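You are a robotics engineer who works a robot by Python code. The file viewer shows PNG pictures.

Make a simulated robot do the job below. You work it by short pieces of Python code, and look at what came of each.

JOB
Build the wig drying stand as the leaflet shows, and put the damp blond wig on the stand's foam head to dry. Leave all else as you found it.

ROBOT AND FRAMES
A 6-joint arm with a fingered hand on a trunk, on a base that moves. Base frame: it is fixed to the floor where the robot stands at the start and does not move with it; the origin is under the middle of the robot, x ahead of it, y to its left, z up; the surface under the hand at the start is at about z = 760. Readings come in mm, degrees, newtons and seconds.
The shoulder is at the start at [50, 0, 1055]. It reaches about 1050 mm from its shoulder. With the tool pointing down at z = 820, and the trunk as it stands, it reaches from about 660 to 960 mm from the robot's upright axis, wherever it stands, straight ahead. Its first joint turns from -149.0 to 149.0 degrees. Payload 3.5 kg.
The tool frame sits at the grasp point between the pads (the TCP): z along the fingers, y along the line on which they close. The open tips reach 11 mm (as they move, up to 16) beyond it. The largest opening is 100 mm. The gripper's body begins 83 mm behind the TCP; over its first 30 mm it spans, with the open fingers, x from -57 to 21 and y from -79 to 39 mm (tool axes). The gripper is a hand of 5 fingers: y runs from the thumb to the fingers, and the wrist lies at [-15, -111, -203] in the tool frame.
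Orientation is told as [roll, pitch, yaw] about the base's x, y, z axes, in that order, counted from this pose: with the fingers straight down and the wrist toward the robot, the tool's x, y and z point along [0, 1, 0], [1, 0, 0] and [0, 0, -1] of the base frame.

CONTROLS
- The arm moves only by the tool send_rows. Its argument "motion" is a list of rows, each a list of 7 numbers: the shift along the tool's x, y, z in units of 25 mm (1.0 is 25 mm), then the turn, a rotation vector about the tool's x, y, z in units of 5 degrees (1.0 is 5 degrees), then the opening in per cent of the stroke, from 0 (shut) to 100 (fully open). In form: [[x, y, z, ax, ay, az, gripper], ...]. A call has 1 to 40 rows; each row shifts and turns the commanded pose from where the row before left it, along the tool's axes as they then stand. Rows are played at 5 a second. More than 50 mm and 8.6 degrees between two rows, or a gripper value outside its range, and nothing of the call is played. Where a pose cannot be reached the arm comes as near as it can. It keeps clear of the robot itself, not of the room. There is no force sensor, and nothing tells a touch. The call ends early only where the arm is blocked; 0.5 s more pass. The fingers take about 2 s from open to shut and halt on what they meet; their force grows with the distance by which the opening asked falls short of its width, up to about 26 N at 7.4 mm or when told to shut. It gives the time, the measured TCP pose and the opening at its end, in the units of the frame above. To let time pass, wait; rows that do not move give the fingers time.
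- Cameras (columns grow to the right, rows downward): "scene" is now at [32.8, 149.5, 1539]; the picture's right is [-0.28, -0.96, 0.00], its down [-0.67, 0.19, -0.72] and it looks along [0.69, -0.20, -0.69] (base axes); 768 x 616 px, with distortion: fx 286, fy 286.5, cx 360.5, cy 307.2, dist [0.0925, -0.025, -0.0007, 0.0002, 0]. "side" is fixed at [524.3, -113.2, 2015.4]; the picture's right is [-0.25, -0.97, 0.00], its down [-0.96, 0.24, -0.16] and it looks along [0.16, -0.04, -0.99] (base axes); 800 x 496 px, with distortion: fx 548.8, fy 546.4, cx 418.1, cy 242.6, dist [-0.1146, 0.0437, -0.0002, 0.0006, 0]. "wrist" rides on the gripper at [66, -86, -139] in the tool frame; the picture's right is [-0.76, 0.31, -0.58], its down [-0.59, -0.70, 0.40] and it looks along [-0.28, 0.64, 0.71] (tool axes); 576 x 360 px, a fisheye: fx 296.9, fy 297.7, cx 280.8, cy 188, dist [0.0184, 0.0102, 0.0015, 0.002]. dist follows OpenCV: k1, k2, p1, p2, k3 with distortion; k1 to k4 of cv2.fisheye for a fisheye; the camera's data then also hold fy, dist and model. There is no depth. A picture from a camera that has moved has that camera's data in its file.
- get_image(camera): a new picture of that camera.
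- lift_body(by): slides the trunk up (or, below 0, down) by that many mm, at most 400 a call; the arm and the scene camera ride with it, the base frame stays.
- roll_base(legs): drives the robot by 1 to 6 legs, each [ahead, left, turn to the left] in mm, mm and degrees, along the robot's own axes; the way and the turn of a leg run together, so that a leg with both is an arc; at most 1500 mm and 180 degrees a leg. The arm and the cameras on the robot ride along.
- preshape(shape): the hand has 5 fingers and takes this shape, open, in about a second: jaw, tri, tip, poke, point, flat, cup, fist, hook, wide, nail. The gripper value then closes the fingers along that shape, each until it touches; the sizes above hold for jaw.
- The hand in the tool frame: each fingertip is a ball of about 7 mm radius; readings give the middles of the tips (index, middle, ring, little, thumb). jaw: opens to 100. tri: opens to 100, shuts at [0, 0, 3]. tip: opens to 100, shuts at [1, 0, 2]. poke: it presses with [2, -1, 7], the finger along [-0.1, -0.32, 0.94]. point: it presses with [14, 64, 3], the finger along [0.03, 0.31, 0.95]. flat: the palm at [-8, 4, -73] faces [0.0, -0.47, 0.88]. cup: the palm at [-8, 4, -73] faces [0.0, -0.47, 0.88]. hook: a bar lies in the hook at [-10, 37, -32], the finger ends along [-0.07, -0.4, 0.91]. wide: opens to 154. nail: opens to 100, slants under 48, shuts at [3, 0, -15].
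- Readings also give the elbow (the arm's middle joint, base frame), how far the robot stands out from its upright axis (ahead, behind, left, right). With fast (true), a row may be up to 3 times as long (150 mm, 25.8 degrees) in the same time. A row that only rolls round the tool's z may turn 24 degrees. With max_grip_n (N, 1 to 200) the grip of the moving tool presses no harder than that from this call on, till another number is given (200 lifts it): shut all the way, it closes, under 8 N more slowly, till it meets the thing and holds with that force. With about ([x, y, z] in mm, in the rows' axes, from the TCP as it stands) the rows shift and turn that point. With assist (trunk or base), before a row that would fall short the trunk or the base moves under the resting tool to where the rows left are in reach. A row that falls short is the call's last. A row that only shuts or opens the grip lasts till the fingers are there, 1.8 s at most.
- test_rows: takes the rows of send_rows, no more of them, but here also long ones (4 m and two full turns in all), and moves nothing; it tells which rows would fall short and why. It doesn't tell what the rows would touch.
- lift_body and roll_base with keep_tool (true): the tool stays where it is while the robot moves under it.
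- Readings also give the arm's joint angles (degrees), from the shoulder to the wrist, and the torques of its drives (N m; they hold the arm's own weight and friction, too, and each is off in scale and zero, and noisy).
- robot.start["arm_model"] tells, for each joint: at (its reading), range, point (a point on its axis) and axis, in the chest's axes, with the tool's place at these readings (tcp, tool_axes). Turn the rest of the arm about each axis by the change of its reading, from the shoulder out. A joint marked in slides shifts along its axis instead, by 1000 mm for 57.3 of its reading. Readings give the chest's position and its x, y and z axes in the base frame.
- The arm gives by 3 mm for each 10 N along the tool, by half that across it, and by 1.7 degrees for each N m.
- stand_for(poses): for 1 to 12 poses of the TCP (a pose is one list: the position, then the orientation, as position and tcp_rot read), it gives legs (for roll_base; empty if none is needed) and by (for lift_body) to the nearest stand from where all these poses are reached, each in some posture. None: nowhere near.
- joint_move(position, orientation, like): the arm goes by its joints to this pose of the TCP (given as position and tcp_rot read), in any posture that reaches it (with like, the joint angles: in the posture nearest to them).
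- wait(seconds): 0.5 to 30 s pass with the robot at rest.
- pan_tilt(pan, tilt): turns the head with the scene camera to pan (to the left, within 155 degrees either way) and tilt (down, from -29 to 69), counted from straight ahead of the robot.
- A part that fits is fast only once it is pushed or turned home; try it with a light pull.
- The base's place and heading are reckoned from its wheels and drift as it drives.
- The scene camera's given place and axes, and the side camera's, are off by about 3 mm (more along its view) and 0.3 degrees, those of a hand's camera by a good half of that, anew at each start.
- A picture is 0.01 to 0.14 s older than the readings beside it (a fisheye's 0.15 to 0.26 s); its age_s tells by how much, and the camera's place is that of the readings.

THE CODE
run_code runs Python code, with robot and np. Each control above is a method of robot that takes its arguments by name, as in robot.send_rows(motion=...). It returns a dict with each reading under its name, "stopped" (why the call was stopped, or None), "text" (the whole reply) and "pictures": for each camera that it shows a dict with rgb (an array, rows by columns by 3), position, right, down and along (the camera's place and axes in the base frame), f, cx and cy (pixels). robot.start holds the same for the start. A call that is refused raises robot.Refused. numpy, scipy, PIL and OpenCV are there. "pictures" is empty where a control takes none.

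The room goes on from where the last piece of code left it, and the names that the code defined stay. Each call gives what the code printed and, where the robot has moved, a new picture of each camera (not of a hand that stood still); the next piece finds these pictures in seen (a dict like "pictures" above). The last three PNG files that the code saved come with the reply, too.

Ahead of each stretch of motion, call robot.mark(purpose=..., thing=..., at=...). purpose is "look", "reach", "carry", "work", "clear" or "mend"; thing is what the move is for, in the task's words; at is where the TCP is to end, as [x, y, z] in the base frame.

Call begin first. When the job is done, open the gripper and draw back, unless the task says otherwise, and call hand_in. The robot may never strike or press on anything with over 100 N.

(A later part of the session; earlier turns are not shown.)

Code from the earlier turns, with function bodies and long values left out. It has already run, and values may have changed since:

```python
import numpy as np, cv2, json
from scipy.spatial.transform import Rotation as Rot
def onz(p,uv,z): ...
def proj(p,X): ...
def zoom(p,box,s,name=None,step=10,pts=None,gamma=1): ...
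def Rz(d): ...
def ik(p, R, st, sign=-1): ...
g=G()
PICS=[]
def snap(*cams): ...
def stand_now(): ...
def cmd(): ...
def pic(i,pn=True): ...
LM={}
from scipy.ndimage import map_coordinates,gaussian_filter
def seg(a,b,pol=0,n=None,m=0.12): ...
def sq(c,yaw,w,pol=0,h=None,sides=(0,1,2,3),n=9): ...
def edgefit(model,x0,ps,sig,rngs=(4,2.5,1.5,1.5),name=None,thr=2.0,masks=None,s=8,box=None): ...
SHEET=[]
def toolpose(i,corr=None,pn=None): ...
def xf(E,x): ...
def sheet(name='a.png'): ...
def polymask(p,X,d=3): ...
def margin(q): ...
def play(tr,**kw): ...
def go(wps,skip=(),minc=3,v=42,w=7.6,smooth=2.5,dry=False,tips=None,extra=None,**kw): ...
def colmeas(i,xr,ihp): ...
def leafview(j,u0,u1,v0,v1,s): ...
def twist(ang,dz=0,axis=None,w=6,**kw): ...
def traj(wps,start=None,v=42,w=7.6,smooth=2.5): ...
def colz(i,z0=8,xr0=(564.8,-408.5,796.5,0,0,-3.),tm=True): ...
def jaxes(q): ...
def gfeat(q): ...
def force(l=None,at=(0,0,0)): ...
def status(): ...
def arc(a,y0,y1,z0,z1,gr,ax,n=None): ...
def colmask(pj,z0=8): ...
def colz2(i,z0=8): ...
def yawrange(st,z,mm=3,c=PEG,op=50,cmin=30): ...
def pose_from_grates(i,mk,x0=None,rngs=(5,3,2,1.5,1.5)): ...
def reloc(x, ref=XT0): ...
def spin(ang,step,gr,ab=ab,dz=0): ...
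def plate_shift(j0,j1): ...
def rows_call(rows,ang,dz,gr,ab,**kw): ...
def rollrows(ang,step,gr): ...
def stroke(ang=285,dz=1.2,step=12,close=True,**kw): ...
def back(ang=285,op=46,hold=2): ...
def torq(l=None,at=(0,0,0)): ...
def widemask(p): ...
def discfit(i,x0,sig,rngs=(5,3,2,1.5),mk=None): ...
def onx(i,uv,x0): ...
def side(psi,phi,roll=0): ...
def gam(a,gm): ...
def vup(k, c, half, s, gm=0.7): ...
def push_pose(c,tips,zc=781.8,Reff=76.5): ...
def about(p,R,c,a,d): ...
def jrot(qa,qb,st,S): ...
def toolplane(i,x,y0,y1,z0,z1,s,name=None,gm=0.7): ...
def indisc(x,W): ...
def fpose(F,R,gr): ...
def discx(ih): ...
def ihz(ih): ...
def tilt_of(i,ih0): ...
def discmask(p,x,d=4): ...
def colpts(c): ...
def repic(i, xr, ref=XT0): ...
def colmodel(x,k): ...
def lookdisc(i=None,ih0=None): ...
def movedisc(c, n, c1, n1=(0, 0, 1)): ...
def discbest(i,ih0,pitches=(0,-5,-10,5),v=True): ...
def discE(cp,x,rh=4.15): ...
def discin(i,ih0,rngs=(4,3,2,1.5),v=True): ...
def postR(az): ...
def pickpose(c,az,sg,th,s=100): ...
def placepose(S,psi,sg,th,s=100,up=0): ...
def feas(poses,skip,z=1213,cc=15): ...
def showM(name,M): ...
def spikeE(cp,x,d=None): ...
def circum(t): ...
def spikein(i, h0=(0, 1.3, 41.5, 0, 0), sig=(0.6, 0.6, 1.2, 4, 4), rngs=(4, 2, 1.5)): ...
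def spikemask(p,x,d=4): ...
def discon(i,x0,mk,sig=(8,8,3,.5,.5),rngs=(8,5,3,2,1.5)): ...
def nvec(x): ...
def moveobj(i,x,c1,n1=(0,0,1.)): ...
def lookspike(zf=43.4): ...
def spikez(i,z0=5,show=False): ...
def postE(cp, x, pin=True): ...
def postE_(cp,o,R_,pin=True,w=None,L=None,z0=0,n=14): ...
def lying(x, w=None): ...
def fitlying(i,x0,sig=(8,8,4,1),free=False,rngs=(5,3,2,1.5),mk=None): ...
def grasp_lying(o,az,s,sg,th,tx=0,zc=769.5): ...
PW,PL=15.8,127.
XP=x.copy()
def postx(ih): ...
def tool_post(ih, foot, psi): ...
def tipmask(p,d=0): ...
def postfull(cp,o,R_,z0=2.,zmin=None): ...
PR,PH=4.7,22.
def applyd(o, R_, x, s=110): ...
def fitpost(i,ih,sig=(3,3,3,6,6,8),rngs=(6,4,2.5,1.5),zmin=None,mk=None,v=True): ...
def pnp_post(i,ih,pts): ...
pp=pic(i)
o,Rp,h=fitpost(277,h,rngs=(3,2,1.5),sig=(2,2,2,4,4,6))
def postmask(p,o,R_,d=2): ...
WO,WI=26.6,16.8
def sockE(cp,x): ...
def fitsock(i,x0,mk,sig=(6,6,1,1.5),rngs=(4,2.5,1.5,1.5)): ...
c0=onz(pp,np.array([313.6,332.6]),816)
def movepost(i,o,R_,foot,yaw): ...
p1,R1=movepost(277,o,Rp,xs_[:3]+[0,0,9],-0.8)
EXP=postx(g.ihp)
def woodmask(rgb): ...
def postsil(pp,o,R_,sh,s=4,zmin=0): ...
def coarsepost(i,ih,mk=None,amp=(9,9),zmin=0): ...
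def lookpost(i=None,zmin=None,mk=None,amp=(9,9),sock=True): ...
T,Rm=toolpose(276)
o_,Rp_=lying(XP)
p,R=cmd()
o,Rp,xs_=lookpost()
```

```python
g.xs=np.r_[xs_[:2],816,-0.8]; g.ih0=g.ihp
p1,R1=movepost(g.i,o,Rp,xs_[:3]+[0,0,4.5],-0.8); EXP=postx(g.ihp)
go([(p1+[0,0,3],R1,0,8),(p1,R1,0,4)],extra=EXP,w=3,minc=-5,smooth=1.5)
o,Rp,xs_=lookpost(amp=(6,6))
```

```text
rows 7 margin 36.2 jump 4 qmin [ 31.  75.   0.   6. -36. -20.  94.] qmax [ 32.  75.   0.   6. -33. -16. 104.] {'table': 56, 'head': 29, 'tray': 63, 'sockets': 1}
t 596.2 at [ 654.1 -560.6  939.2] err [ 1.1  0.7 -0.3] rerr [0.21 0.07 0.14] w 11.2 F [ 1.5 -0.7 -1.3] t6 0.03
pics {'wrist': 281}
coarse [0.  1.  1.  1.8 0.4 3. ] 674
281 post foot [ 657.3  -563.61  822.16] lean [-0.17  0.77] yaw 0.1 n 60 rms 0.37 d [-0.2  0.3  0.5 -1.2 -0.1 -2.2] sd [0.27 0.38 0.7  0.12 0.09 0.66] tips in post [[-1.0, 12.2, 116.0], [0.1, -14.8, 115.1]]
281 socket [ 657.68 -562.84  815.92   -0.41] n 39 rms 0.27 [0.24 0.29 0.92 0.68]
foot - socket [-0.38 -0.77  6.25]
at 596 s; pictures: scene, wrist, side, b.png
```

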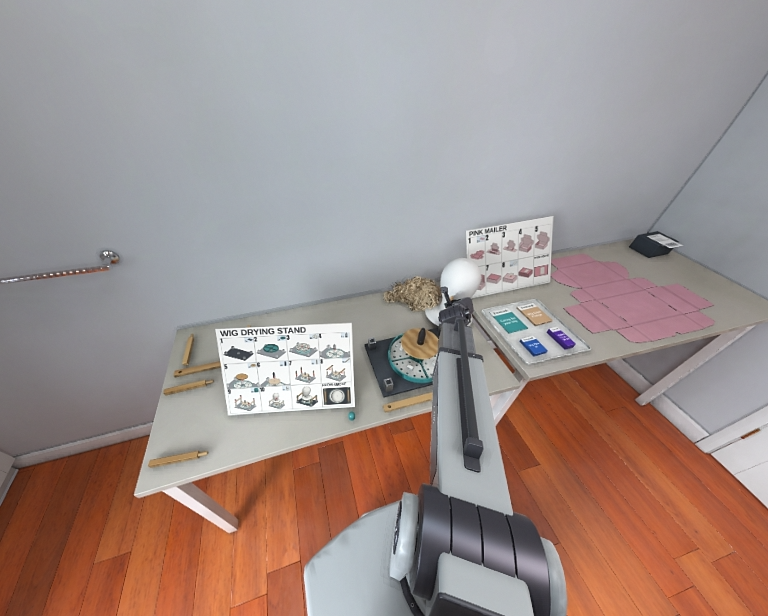

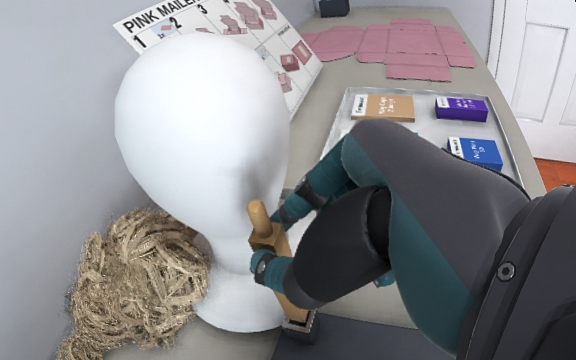

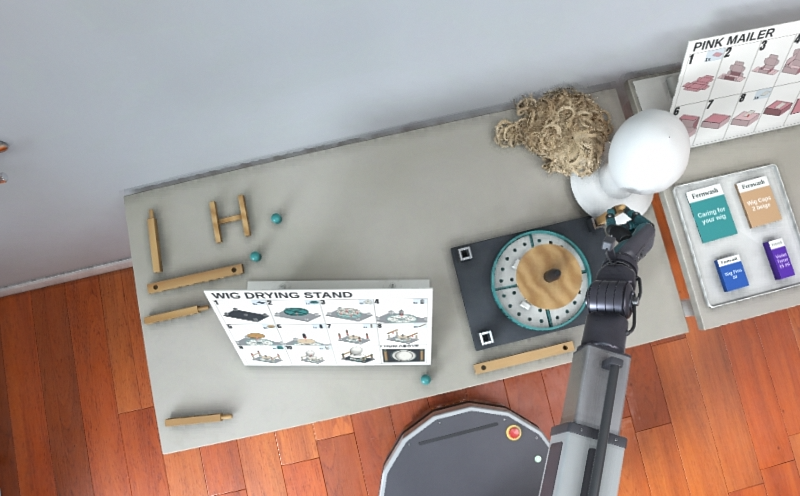

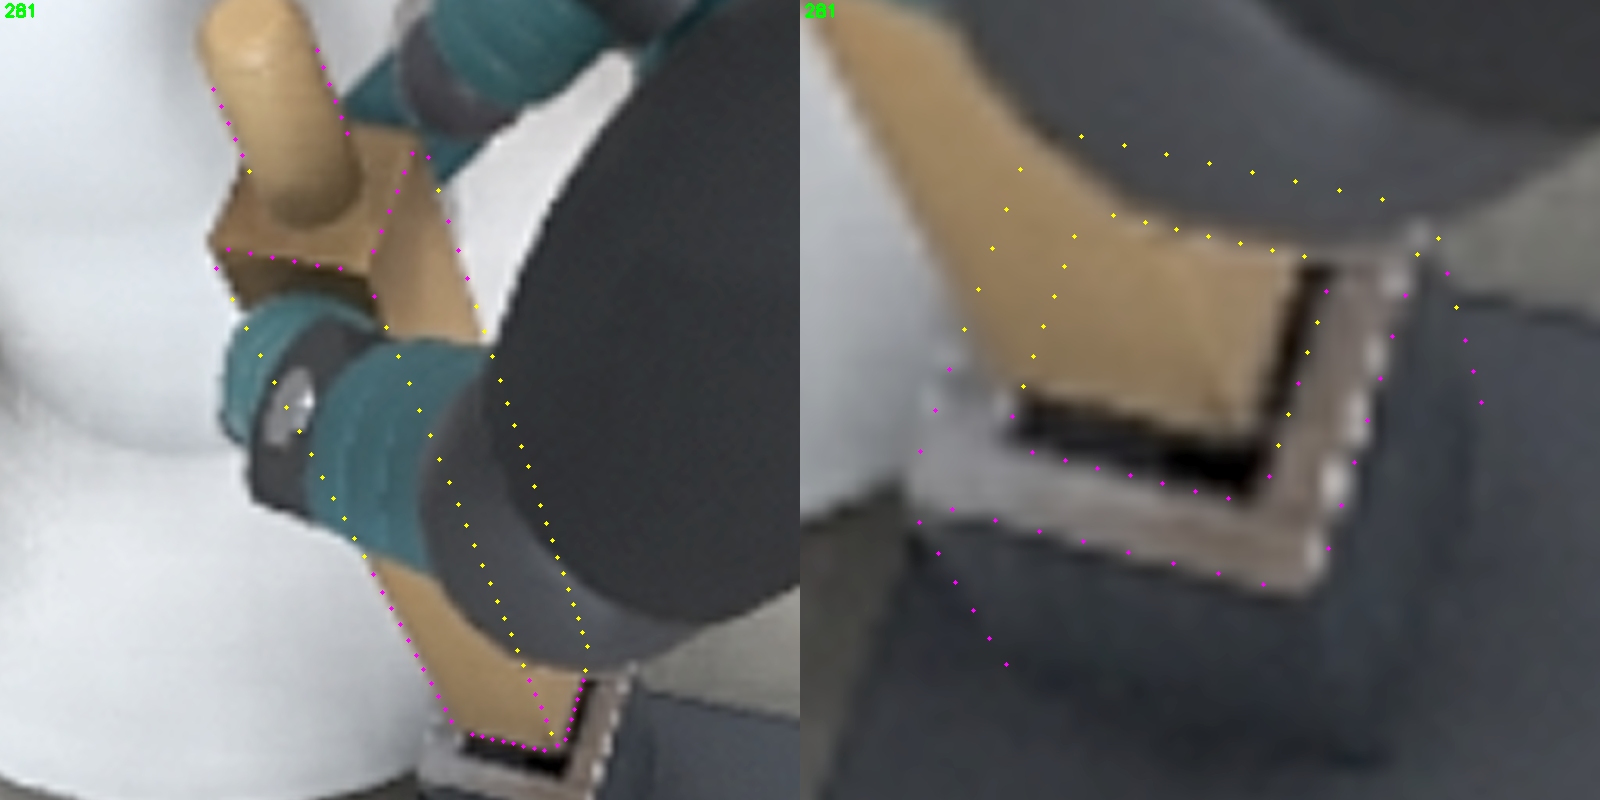

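```python
p1,R1=movepost(g.i,o,Rp,xs_[:3]+[0,0,4.5],-0.6); g.hold=1
go([(p1,R1,0,3),(p1+[0,0,-16],R1,0,4)],smooth=1); F1=force()[0]
if F1[2]<2.5:
    go([(p1+[0,0,-34],R1,0,6)],smooth=1)
print(g.last['fingertips']); i=snap('wrist')['wrist']; zoom(pic(i),(220,170,380,360),5,'a.png',10,gamma=0.8)
```

```text
rows 7 margin 35.5 jump 1 qmin [ 31.  73.   0.   7. -38. -21. 104.] qmax [ 31.  75.   0.   7. -36. -20. 106.] {'head': 50, 'spk2': 64}
t 597.7 at [ 653.6 -562.3  921.2] err [-0.1 -0.2 -0.6] rerr [0.04 0.11 0.12] w 7.3 F [0.1 0.4 1.4] t6 -0.0
rows 5 margin 33.9 jump 1 qmin [ 31.  72.   0.   7. -41. -20. 107.] qmax [ 31.  73.   0.   7. -39. -19. 110.] {'head': 51, 'spk2': 54}
t 598.8 at [ 654.2 -561.7  904.2] err [0.5 0.4 0.4] rerr [0.04 0.11 0.12] w 4.1 F [ 3.  -1.3 -0.1] t6 -0.03
[[1.2, 10.4, 2.1], [-7.8, -15.5, -43.7], [-22.9, -17.7, -51.8], [-31.8, -17.4, -58.6], [0.0, -10.3, 3.0]]
pics {'wrist': 282}
at 599 s; pictures: scene, wrist, side, a.png
```

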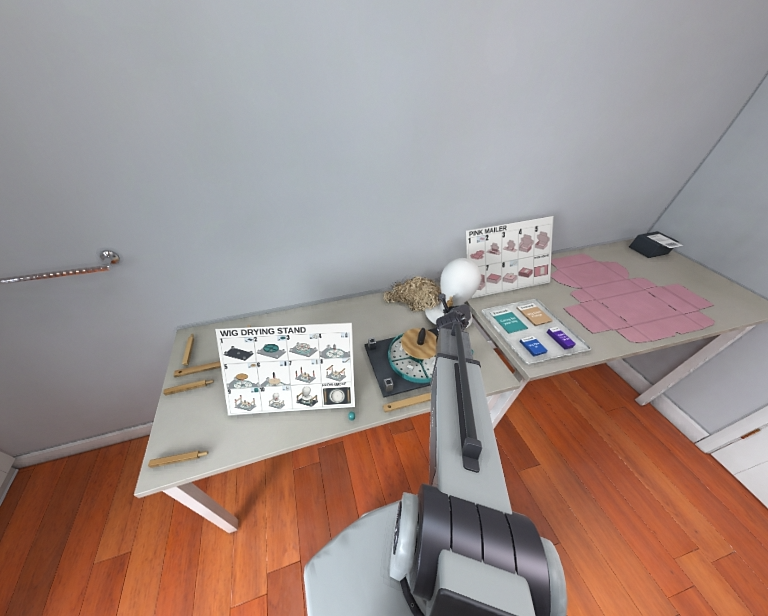

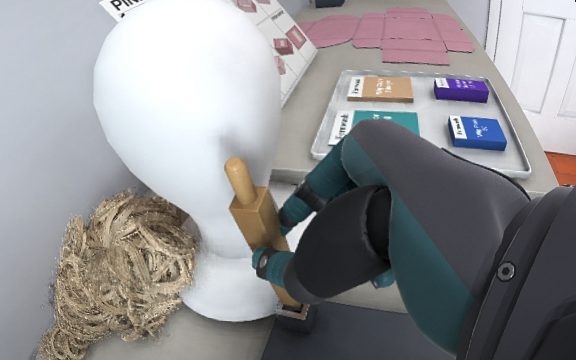

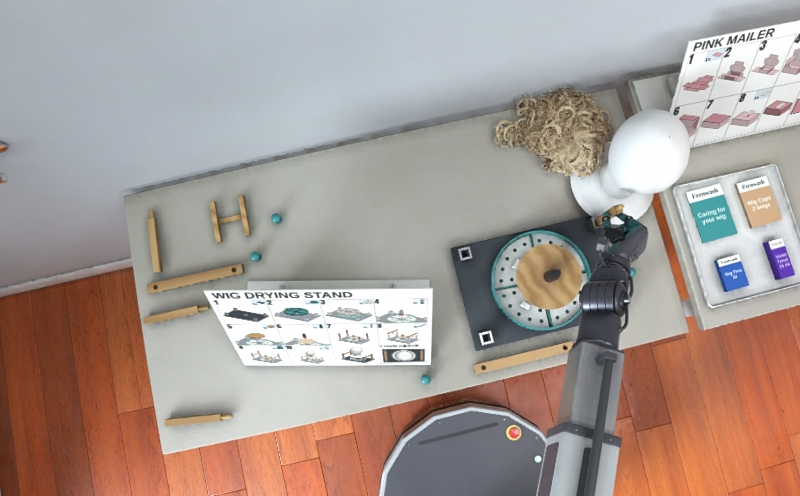

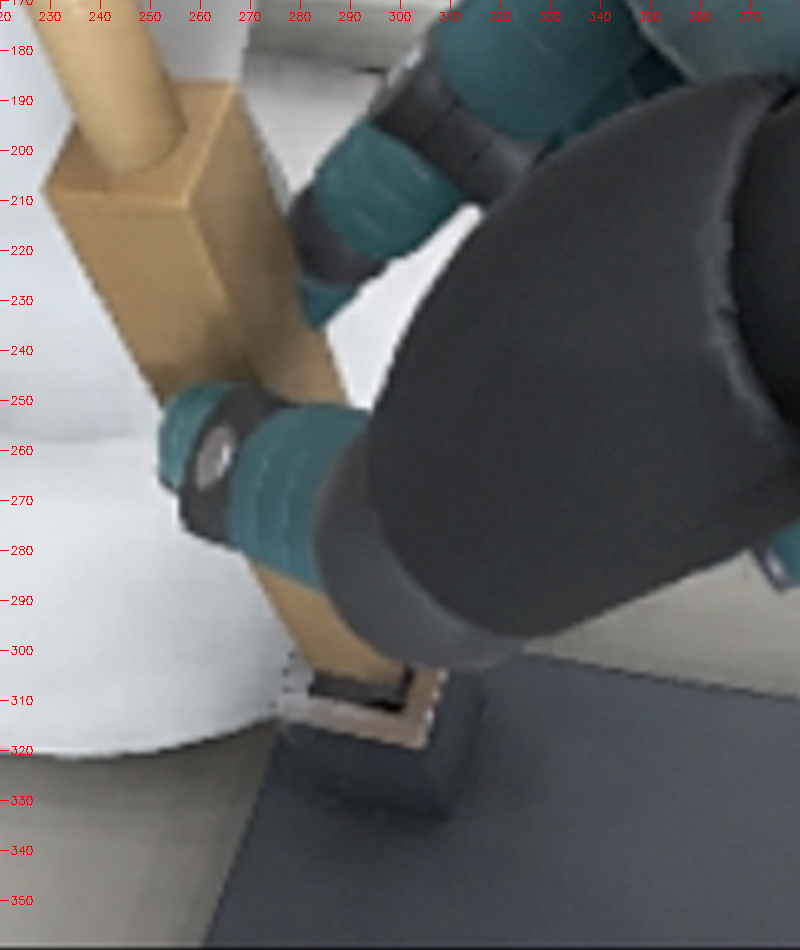

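```python
import inspect
status()
ids=snap('wrist','side','scene'); print(ids)
print(g.__dict__.keys())
```

```text
t 598.8 at [ 654.2 -561.7  904.2] err [0.5 0.4 0.4] rerr [0.04 0.11 0.12] w 4.1 F [ 3.  -1.3 -0.1] t6 -0.03
pics {'wrist': 283, 'side': 284, 'scene': 285}
{'wrist': 283, 'side': 284, 'scene': 285}
dict_keys(['last', 'p', 'R', 'grip', 'shape', 'corr', 'stand', 'po', 'Ro', 'cal', 'pn', 'fit', 'rib', 'hold', 'xr', 'ih', 'A', 'i', 'hs', 'xd', 'ihp', 'xs', 'ih0'])
at 599 s; pictures: none, as the robot has not moved
```

```python
from PIL import Image
pp=pic(283); Image.fromarray(pp['rgb']).resize((1152,720),Image.LANCZOS).save('a.png')
print(g.ih0,g.ihp,g.xs)
print(proj(pp,np.array([[657.7,-562.8,816]])))
```

```text
(array([-88.25,  -0.72,  79.24]), array([[-0.65, -0.02,  0.76],
       [-0.02,  1.  ,  0.01],
       [-0.76, -0.01, -0.65]])) (array([-86.56,   2.01,  78.87]), array([[-0.66,  0.  ,  0.76],
       [-0.  ,  1.  , -0.  ],
       [-0.76, -0.01, -0.66]])) [ 656.06 -561.02  816.     -0.8 ]
[293.66 300.83]
at 599 s; pictures: a.png
```

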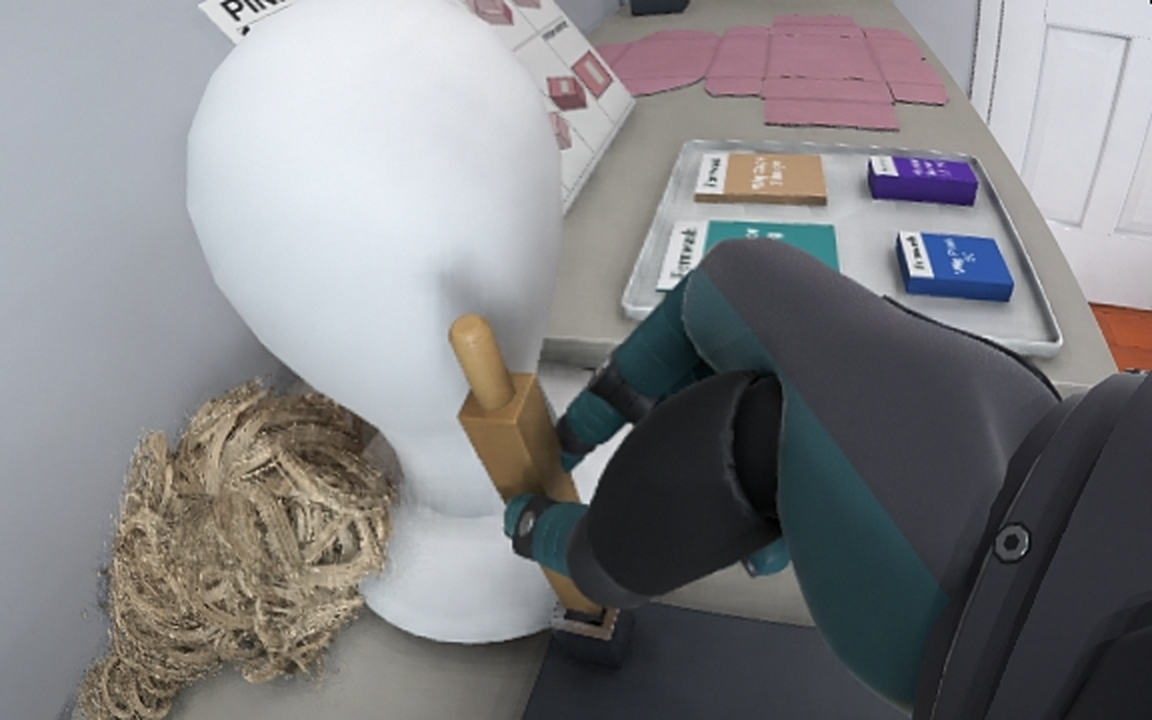

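```python
ih=g.ihp
g.ih0=(ih[0]+ih[1][:,2]*30,ih[1])
o,Rp,xs=lookpost(283)
zoom(pic(283),(265,280,325,340),14,'a.png',10,gamma=0.7)
ims=[]
for k in (284,285):
    u=proj(pic(k),np.array([[657.7,-562.8,850]])).ravel(); ims.append(zoom(pic(k),(u[0]-40,u[1]-40,u[0]+40,u[1]+40),9,None,10,gamma=.8))
Image.fromarray(np.hstack(ims)).save('c.png')
```

```text
coarse [ 0.   0.   0.   1.5 -3.   0. ] 1200
283 post foot [ 657.67 -564.44  818.62] lean [0.33 1.84] yaw 1.1 n 54 rms 0.42 d [ 0.1 -1.5  1.5  0.2  2.7  1.7] sd [0.35 0.38 0.6  0.14 0.15 0.52] tips in post [[1.8, 10.4, 84.8], [1.4, -10.4, 84.0]]
283 socket [ 657.25 -561.61  816.25   -0.61] n 26 rms 0.42 [0.31 0.33 0.97 0.71]
foot - socket [ 0.42 -2.83  2.37]
Traceback (most recent call last):
  File "code259", line 8, in <module>
    Image.fromarray(np.hstack(ims)).save('c.png')
                    ~~~~~~~~~^^^^^
ValueError: all the input array dimensions except for the concatenation axis must match exactly, but along dimension 0, the array at index 0 has size 719 and the array at index 1 has size 720
at 599 s; pictures: b.png, a.png
```

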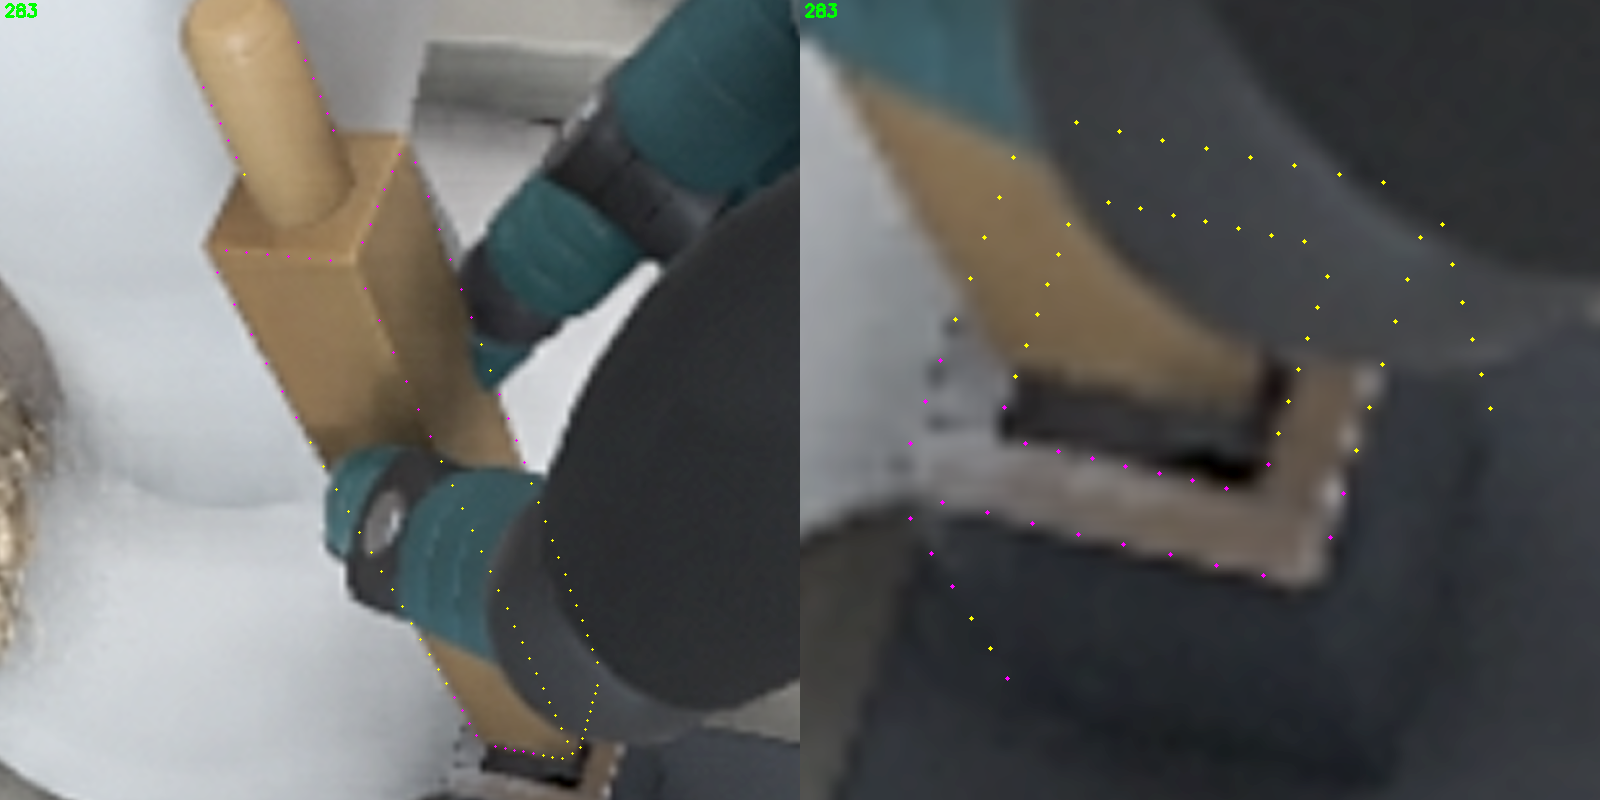

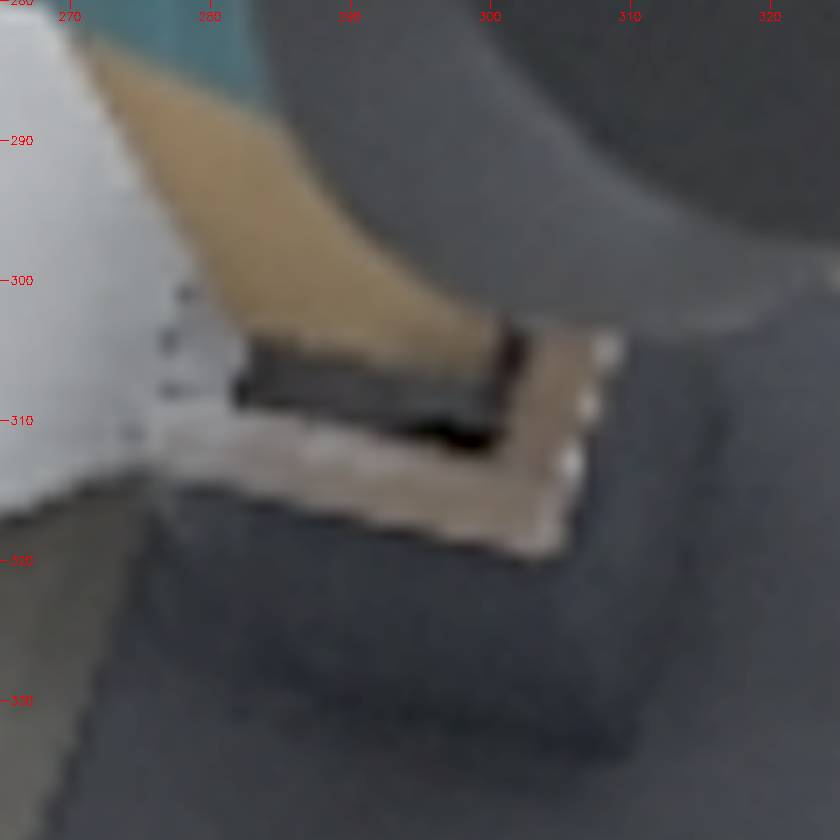

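```python
print(PW,PL,PH,PR,WO,WI)
pp=pic(283)
# corners by hand
for nm,u in dict(in_nl=(281.8,309.0),in_nr=(300.3,312.7),out_nr=(305,319.8),out_nl=(274.5,313.8),foot_nl=(282.8,304),foot_nr=(300.3,306.8)).items():
    print(nm,onz(pp,u,816).round(2), onz(pp,u,818).round(2))
print(pp['position'])
ims=[]
for k in (284,285):
    u=np.round(proj(pic(k),np.array([[657.7,-562.8,880]])).ravel()); ims.append(zoom(pic(k),(u[0]-40,u[1]-40,u[0]+40,u[1]+40),9,None,10,gamma=.8,pts=proj(pic(k),np.array([o+Rp[:,2]*s for s in (0,PL,PL+PH)]))))
Image.fromarray(np.hstack(ims)).save('c.png')
for i in range(276,283): 
    if i in PICS: print(i,PICS[i].get('cam'),toolpose(i)[0].round(1) if PICS[i]['rgb'].shape[0]==360 else '')
```

```text
15.8 127.0 22.0 4.7 26.6 16.8
in_nl [ 665.34 -553.39  816.  ] [ 664.7  -552.69  818.  ]
in_nr [ 649.22 -553.56  816.  ] [ 648.72 -552.87  818.  ]
out_nr [ 643.76 -548.33  816.  ] [ 643.3  -547.68  818.  ]
out_nl [ 670.02 -547.78  816.  ] [ 669.34 -547.14  818.  ]
foot_nl [ 665.91 -557.98  816.  ] [ 665.26 -557.25  818.  ]
foot_nr [ 650.68 -558.68  816.  ] [ 650.17 -557.95  818.  ]
[ 591.39 -473.66 1046.39]
at 599 s; pictures: c.png
```

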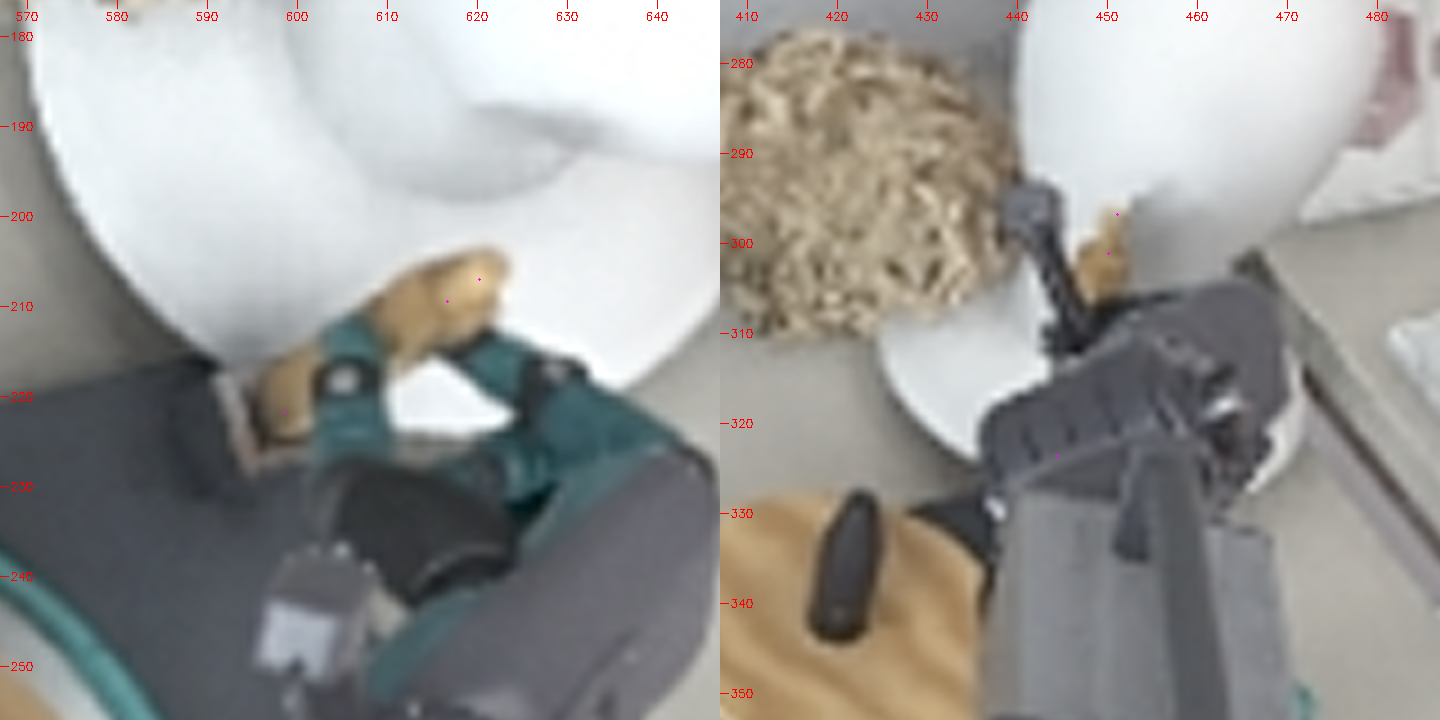

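```python
pp=pic(283); cp=np.array(pp['position']); k=(816-cp[2])/(o[2]-cp[2]); o1=cp+(o-cp)*k; print(o1)
T,R=toolpose(283); g.ih0=(R.T@(o1-T),R.T@Rp)
p0,R0=cmd(); p1,R1=movepost(283,o1,Rp,(657.2,-561.7,818.5),-0.7); print(p1-p0,np.degrees(Rot.from_matrix(R1@R0.T).as_rotvec()))
robot.mark(purpose='mend',thing='wooden post (foot caught on the socket rim)',at=list(map(float,p1)))
g.hold=2
go([(p0+[0,0,3],R0,0,3),(p1,R1,0,3)],skip=('sockets','head'),smooth=0)
o,Rp,xs=lookpost()
zoom(pic(g.i),(265,280,325,340),14,'a.png',10,gamma=0.7);
```

```text
[ 658.43 -565.49  816.  ]
[-1.71  1.1   2.55] [ 1.84 -0.36 -1.83]
rows 4 margin 34.1 jump 2 qmin [ 31.  72.   0.   7. -41. -20. 109.] qmax [ 31.  72.   0.   7. -40. -19. 111.] {'spk2': 55}
t 599.7 at [ 653.  -559.7  905.5] err [ 0.9  1.3 -0.8] rerr [ 37.88 -37.04 -85.5 ] w 5.0 F [ 0.8 -0.5 -0.9] t6 0.07
pics {'wrist': 286}
coarse [ 3.5 -3.   4.5 12.4 37.7 54. ] 570
286 post foot [ 708.95 -612.75  869.23] lean [-37.19  34.54] yaw 18.2 n 42 rms 0.67 d [-0.6 -0.2  0.1 -1.  -0.  -4.2] sd [0.75 0.46 0.8  0.29 0.47 0.97] tips in post [[11.1, 7.9, 84.5], [-4.5, -6.5, 81.5]]
286 socket [ 655.9  -561.08  816.18   -1.26] n 24 rms 0.19 [0.36 0.33 0.98 0.73]
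foot - socket [ 53.05 -51.67  53.05]
at 600 s; pictures: scene, wrist, side, b.png, a.png
```

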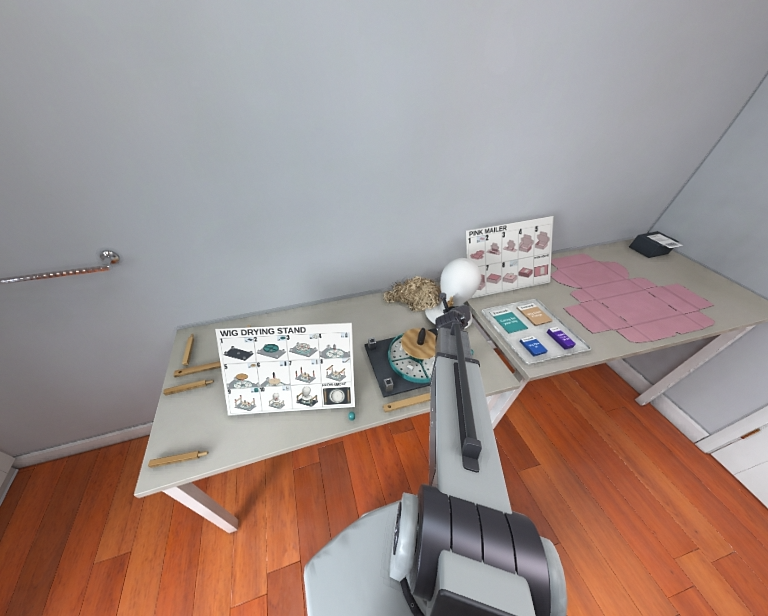

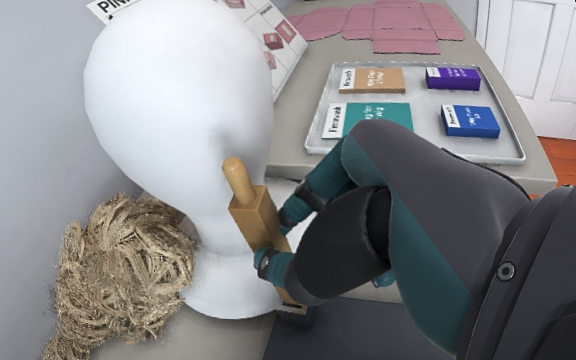

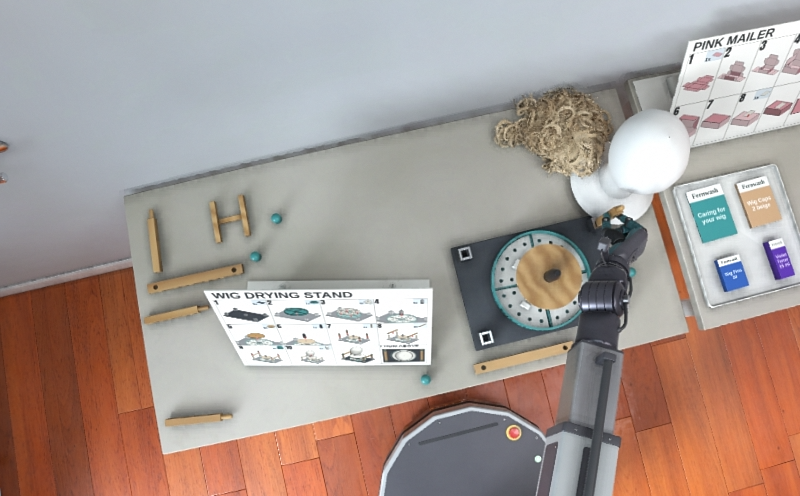

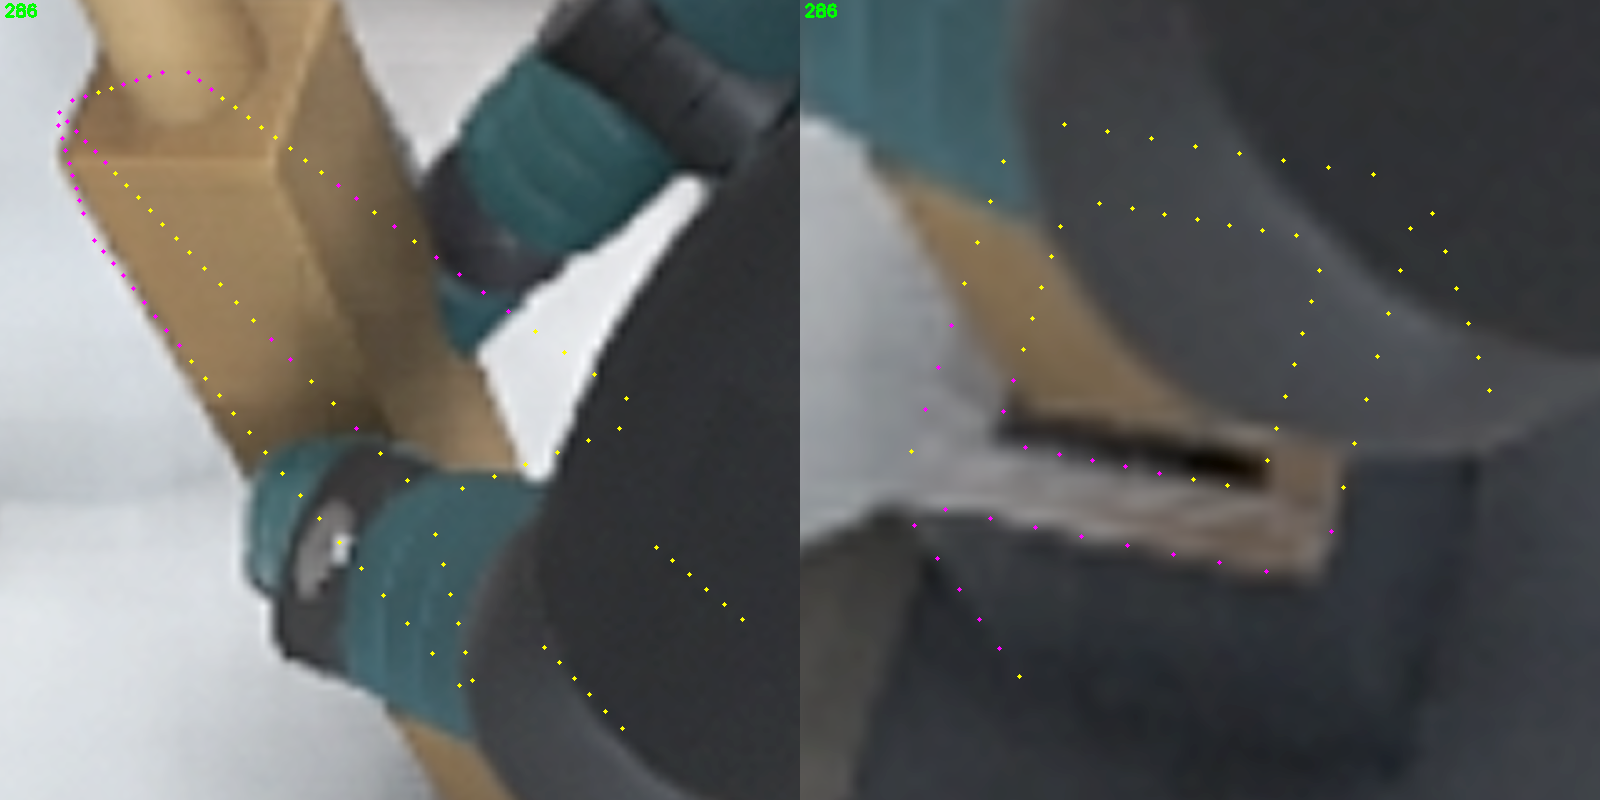

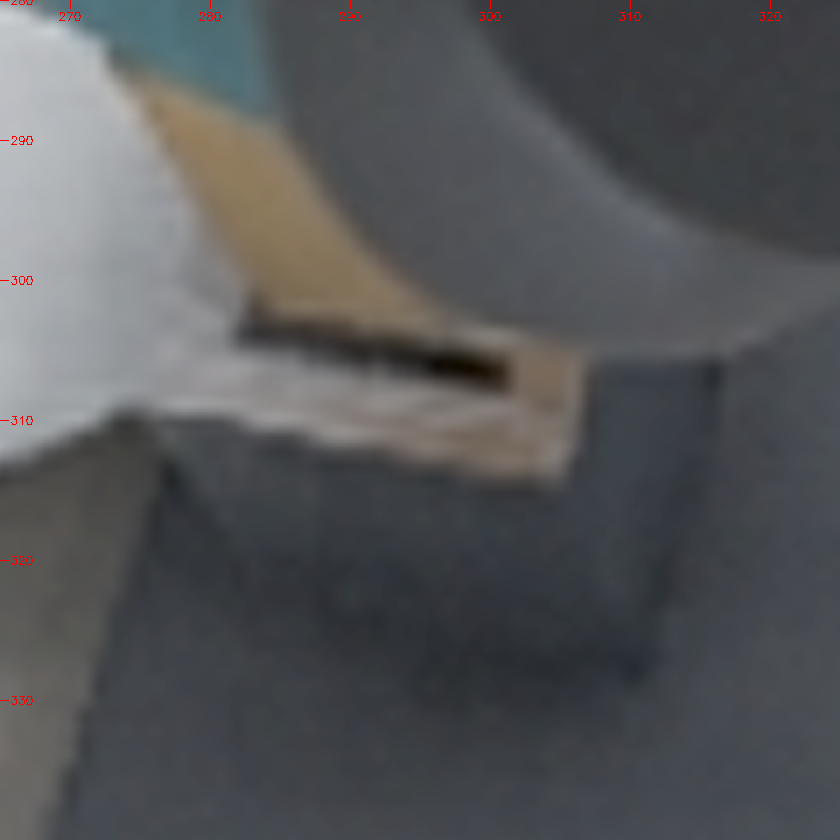

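```python
R0=np.array([[0,1,0],[1,0,0],[0,0,-1.]]).T
import types,dis
def gl(co):
    s=set(i.argval for i in dis.get_instructions(co) if i.opname=='LOAD_GLOBAL')
    for c in co.co_consts:
        if isinstance(c,types.CodeType): s|=gl(c)
    return s
PROT=set()
for n,f in list(globals().items()):
    if isinstance(f,types.FunctionType) and f.__code__.co_filename.startswith('code'): PROT|=gl(f.__code__)
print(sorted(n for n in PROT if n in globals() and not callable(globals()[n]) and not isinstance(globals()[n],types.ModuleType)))
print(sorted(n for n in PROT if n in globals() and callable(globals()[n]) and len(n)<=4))
status()
o,Rp,xs=lookpost(286)
```

```text
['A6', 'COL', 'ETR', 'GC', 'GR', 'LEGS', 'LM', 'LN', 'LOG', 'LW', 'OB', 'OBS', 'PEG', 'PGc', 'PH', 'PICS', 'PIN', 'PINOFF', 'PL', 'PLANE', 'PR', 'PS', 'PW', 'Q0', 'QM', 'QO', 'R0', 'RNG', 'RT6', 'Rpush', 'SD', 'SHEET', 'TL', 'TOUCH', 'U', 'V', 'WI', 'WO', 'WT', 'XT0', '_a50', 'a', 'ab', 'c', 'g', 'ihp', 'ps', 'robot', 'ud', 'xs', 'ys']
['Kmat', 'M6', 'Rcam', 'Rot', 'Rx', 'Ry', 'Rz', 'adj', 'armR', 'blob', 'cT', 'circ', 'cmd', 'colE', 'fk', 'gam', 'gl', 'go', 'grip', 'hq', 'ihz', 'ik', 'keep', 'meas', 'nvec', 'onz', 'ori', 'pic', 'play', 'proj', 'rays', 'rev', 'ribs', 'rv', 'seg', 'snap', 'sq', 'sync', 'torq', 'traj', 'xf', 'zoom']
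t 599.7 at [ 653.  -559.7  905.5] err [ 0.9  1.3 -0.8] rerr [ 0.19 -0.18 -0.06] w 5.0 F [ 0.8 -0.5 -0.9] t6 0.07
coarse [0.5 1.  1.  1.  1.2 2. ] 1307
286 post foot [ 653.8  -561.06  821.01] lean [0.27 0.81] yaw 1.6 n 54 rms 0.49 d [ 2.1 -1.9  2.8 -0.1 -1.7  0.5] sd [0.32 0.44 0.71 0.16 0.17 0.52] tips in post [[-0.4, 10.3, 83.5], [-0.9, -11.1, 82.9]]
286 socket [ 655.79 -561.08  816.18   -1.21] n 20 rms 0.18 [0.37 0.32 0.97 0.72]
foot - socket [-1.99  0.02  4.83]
at 600 s; pictures: b.png
```

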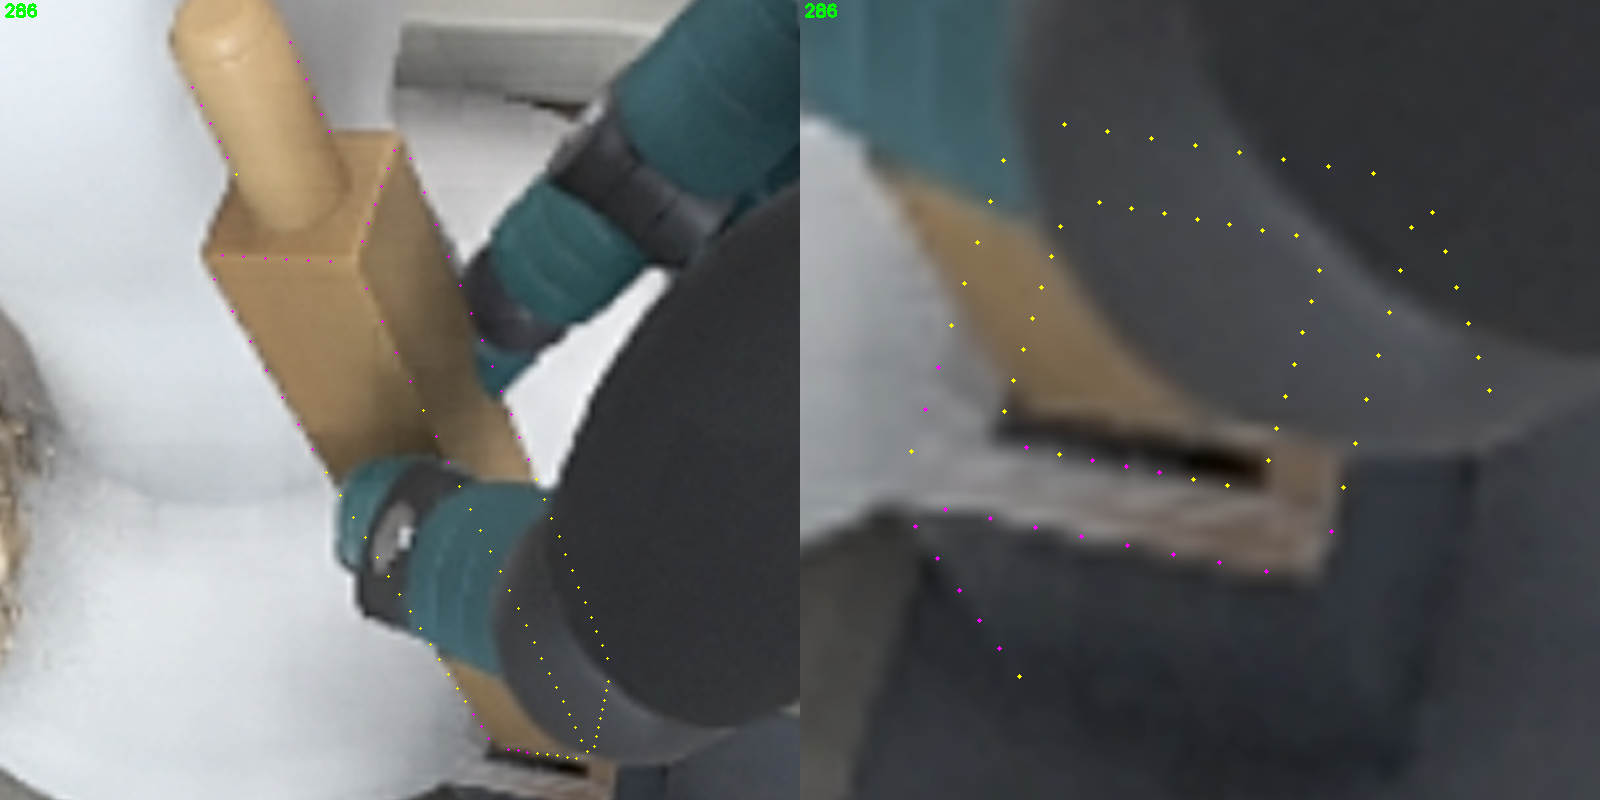

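```python
g.ih0=g.ihp
pa,Ra=cmd(); pb=pa+[1.5,0.6,0]
robot.mark(purpose='carry',thing='wooden post into the back right socket',at=list(map(float,pb+[0,0,-12])))
go([(pb,Ra,0,2),(pb+[0,0,-12],Ra,0,3)],skip=('sockets','head'),smooth=0)
o,Rp,xs=lookpost(zmin=14)
zoom(pic(g.i),(265,280,325,340),14,'a.png',10,gamma=0.7);
```

```text
rows 7 margin 33.3 jump 1 qmin [ 31.  71.   0.   7. -42. -20. 111.] qmax [ 31.  72.   0.   7. -40. -20. 113.] {'column': 63, 'spk2': 48}
t 601.2 at [ 653.8 -559.7  894.4] err [0.2 0.7 0.1] rerr [ 0.19 -0.18 -0.06] w 4.5 F [ 5.5 -3.4 -4. ] t6 0.03
pics {'wrist': 287}
coarse [-1.  -1.  -1.  -2.1 -2.6 13. ] 1282
287 post foot [ 656.32 -559.29  809.66] lean [0.67 0.51] yaw 2.1 n 45 rms 0.49 d [ -0.3  -1.    0.8   1.8   2.3 -12.5] sd [0.25 0.51 0.77 1.17 0.74 1.54] tips in post [[2.4, 11.7, 83.7], [0.4, -9.3, 83.5]]
287 socket [ 656.64 -560.11  815.99   -0.62] n 13 rms 0.18 [0.43 0.36 0.99 0.86]
foot - socket [-0.33  0.82 -6.33]
at 601 s; pictures: scene, wrist, side, b.png, a.png
```

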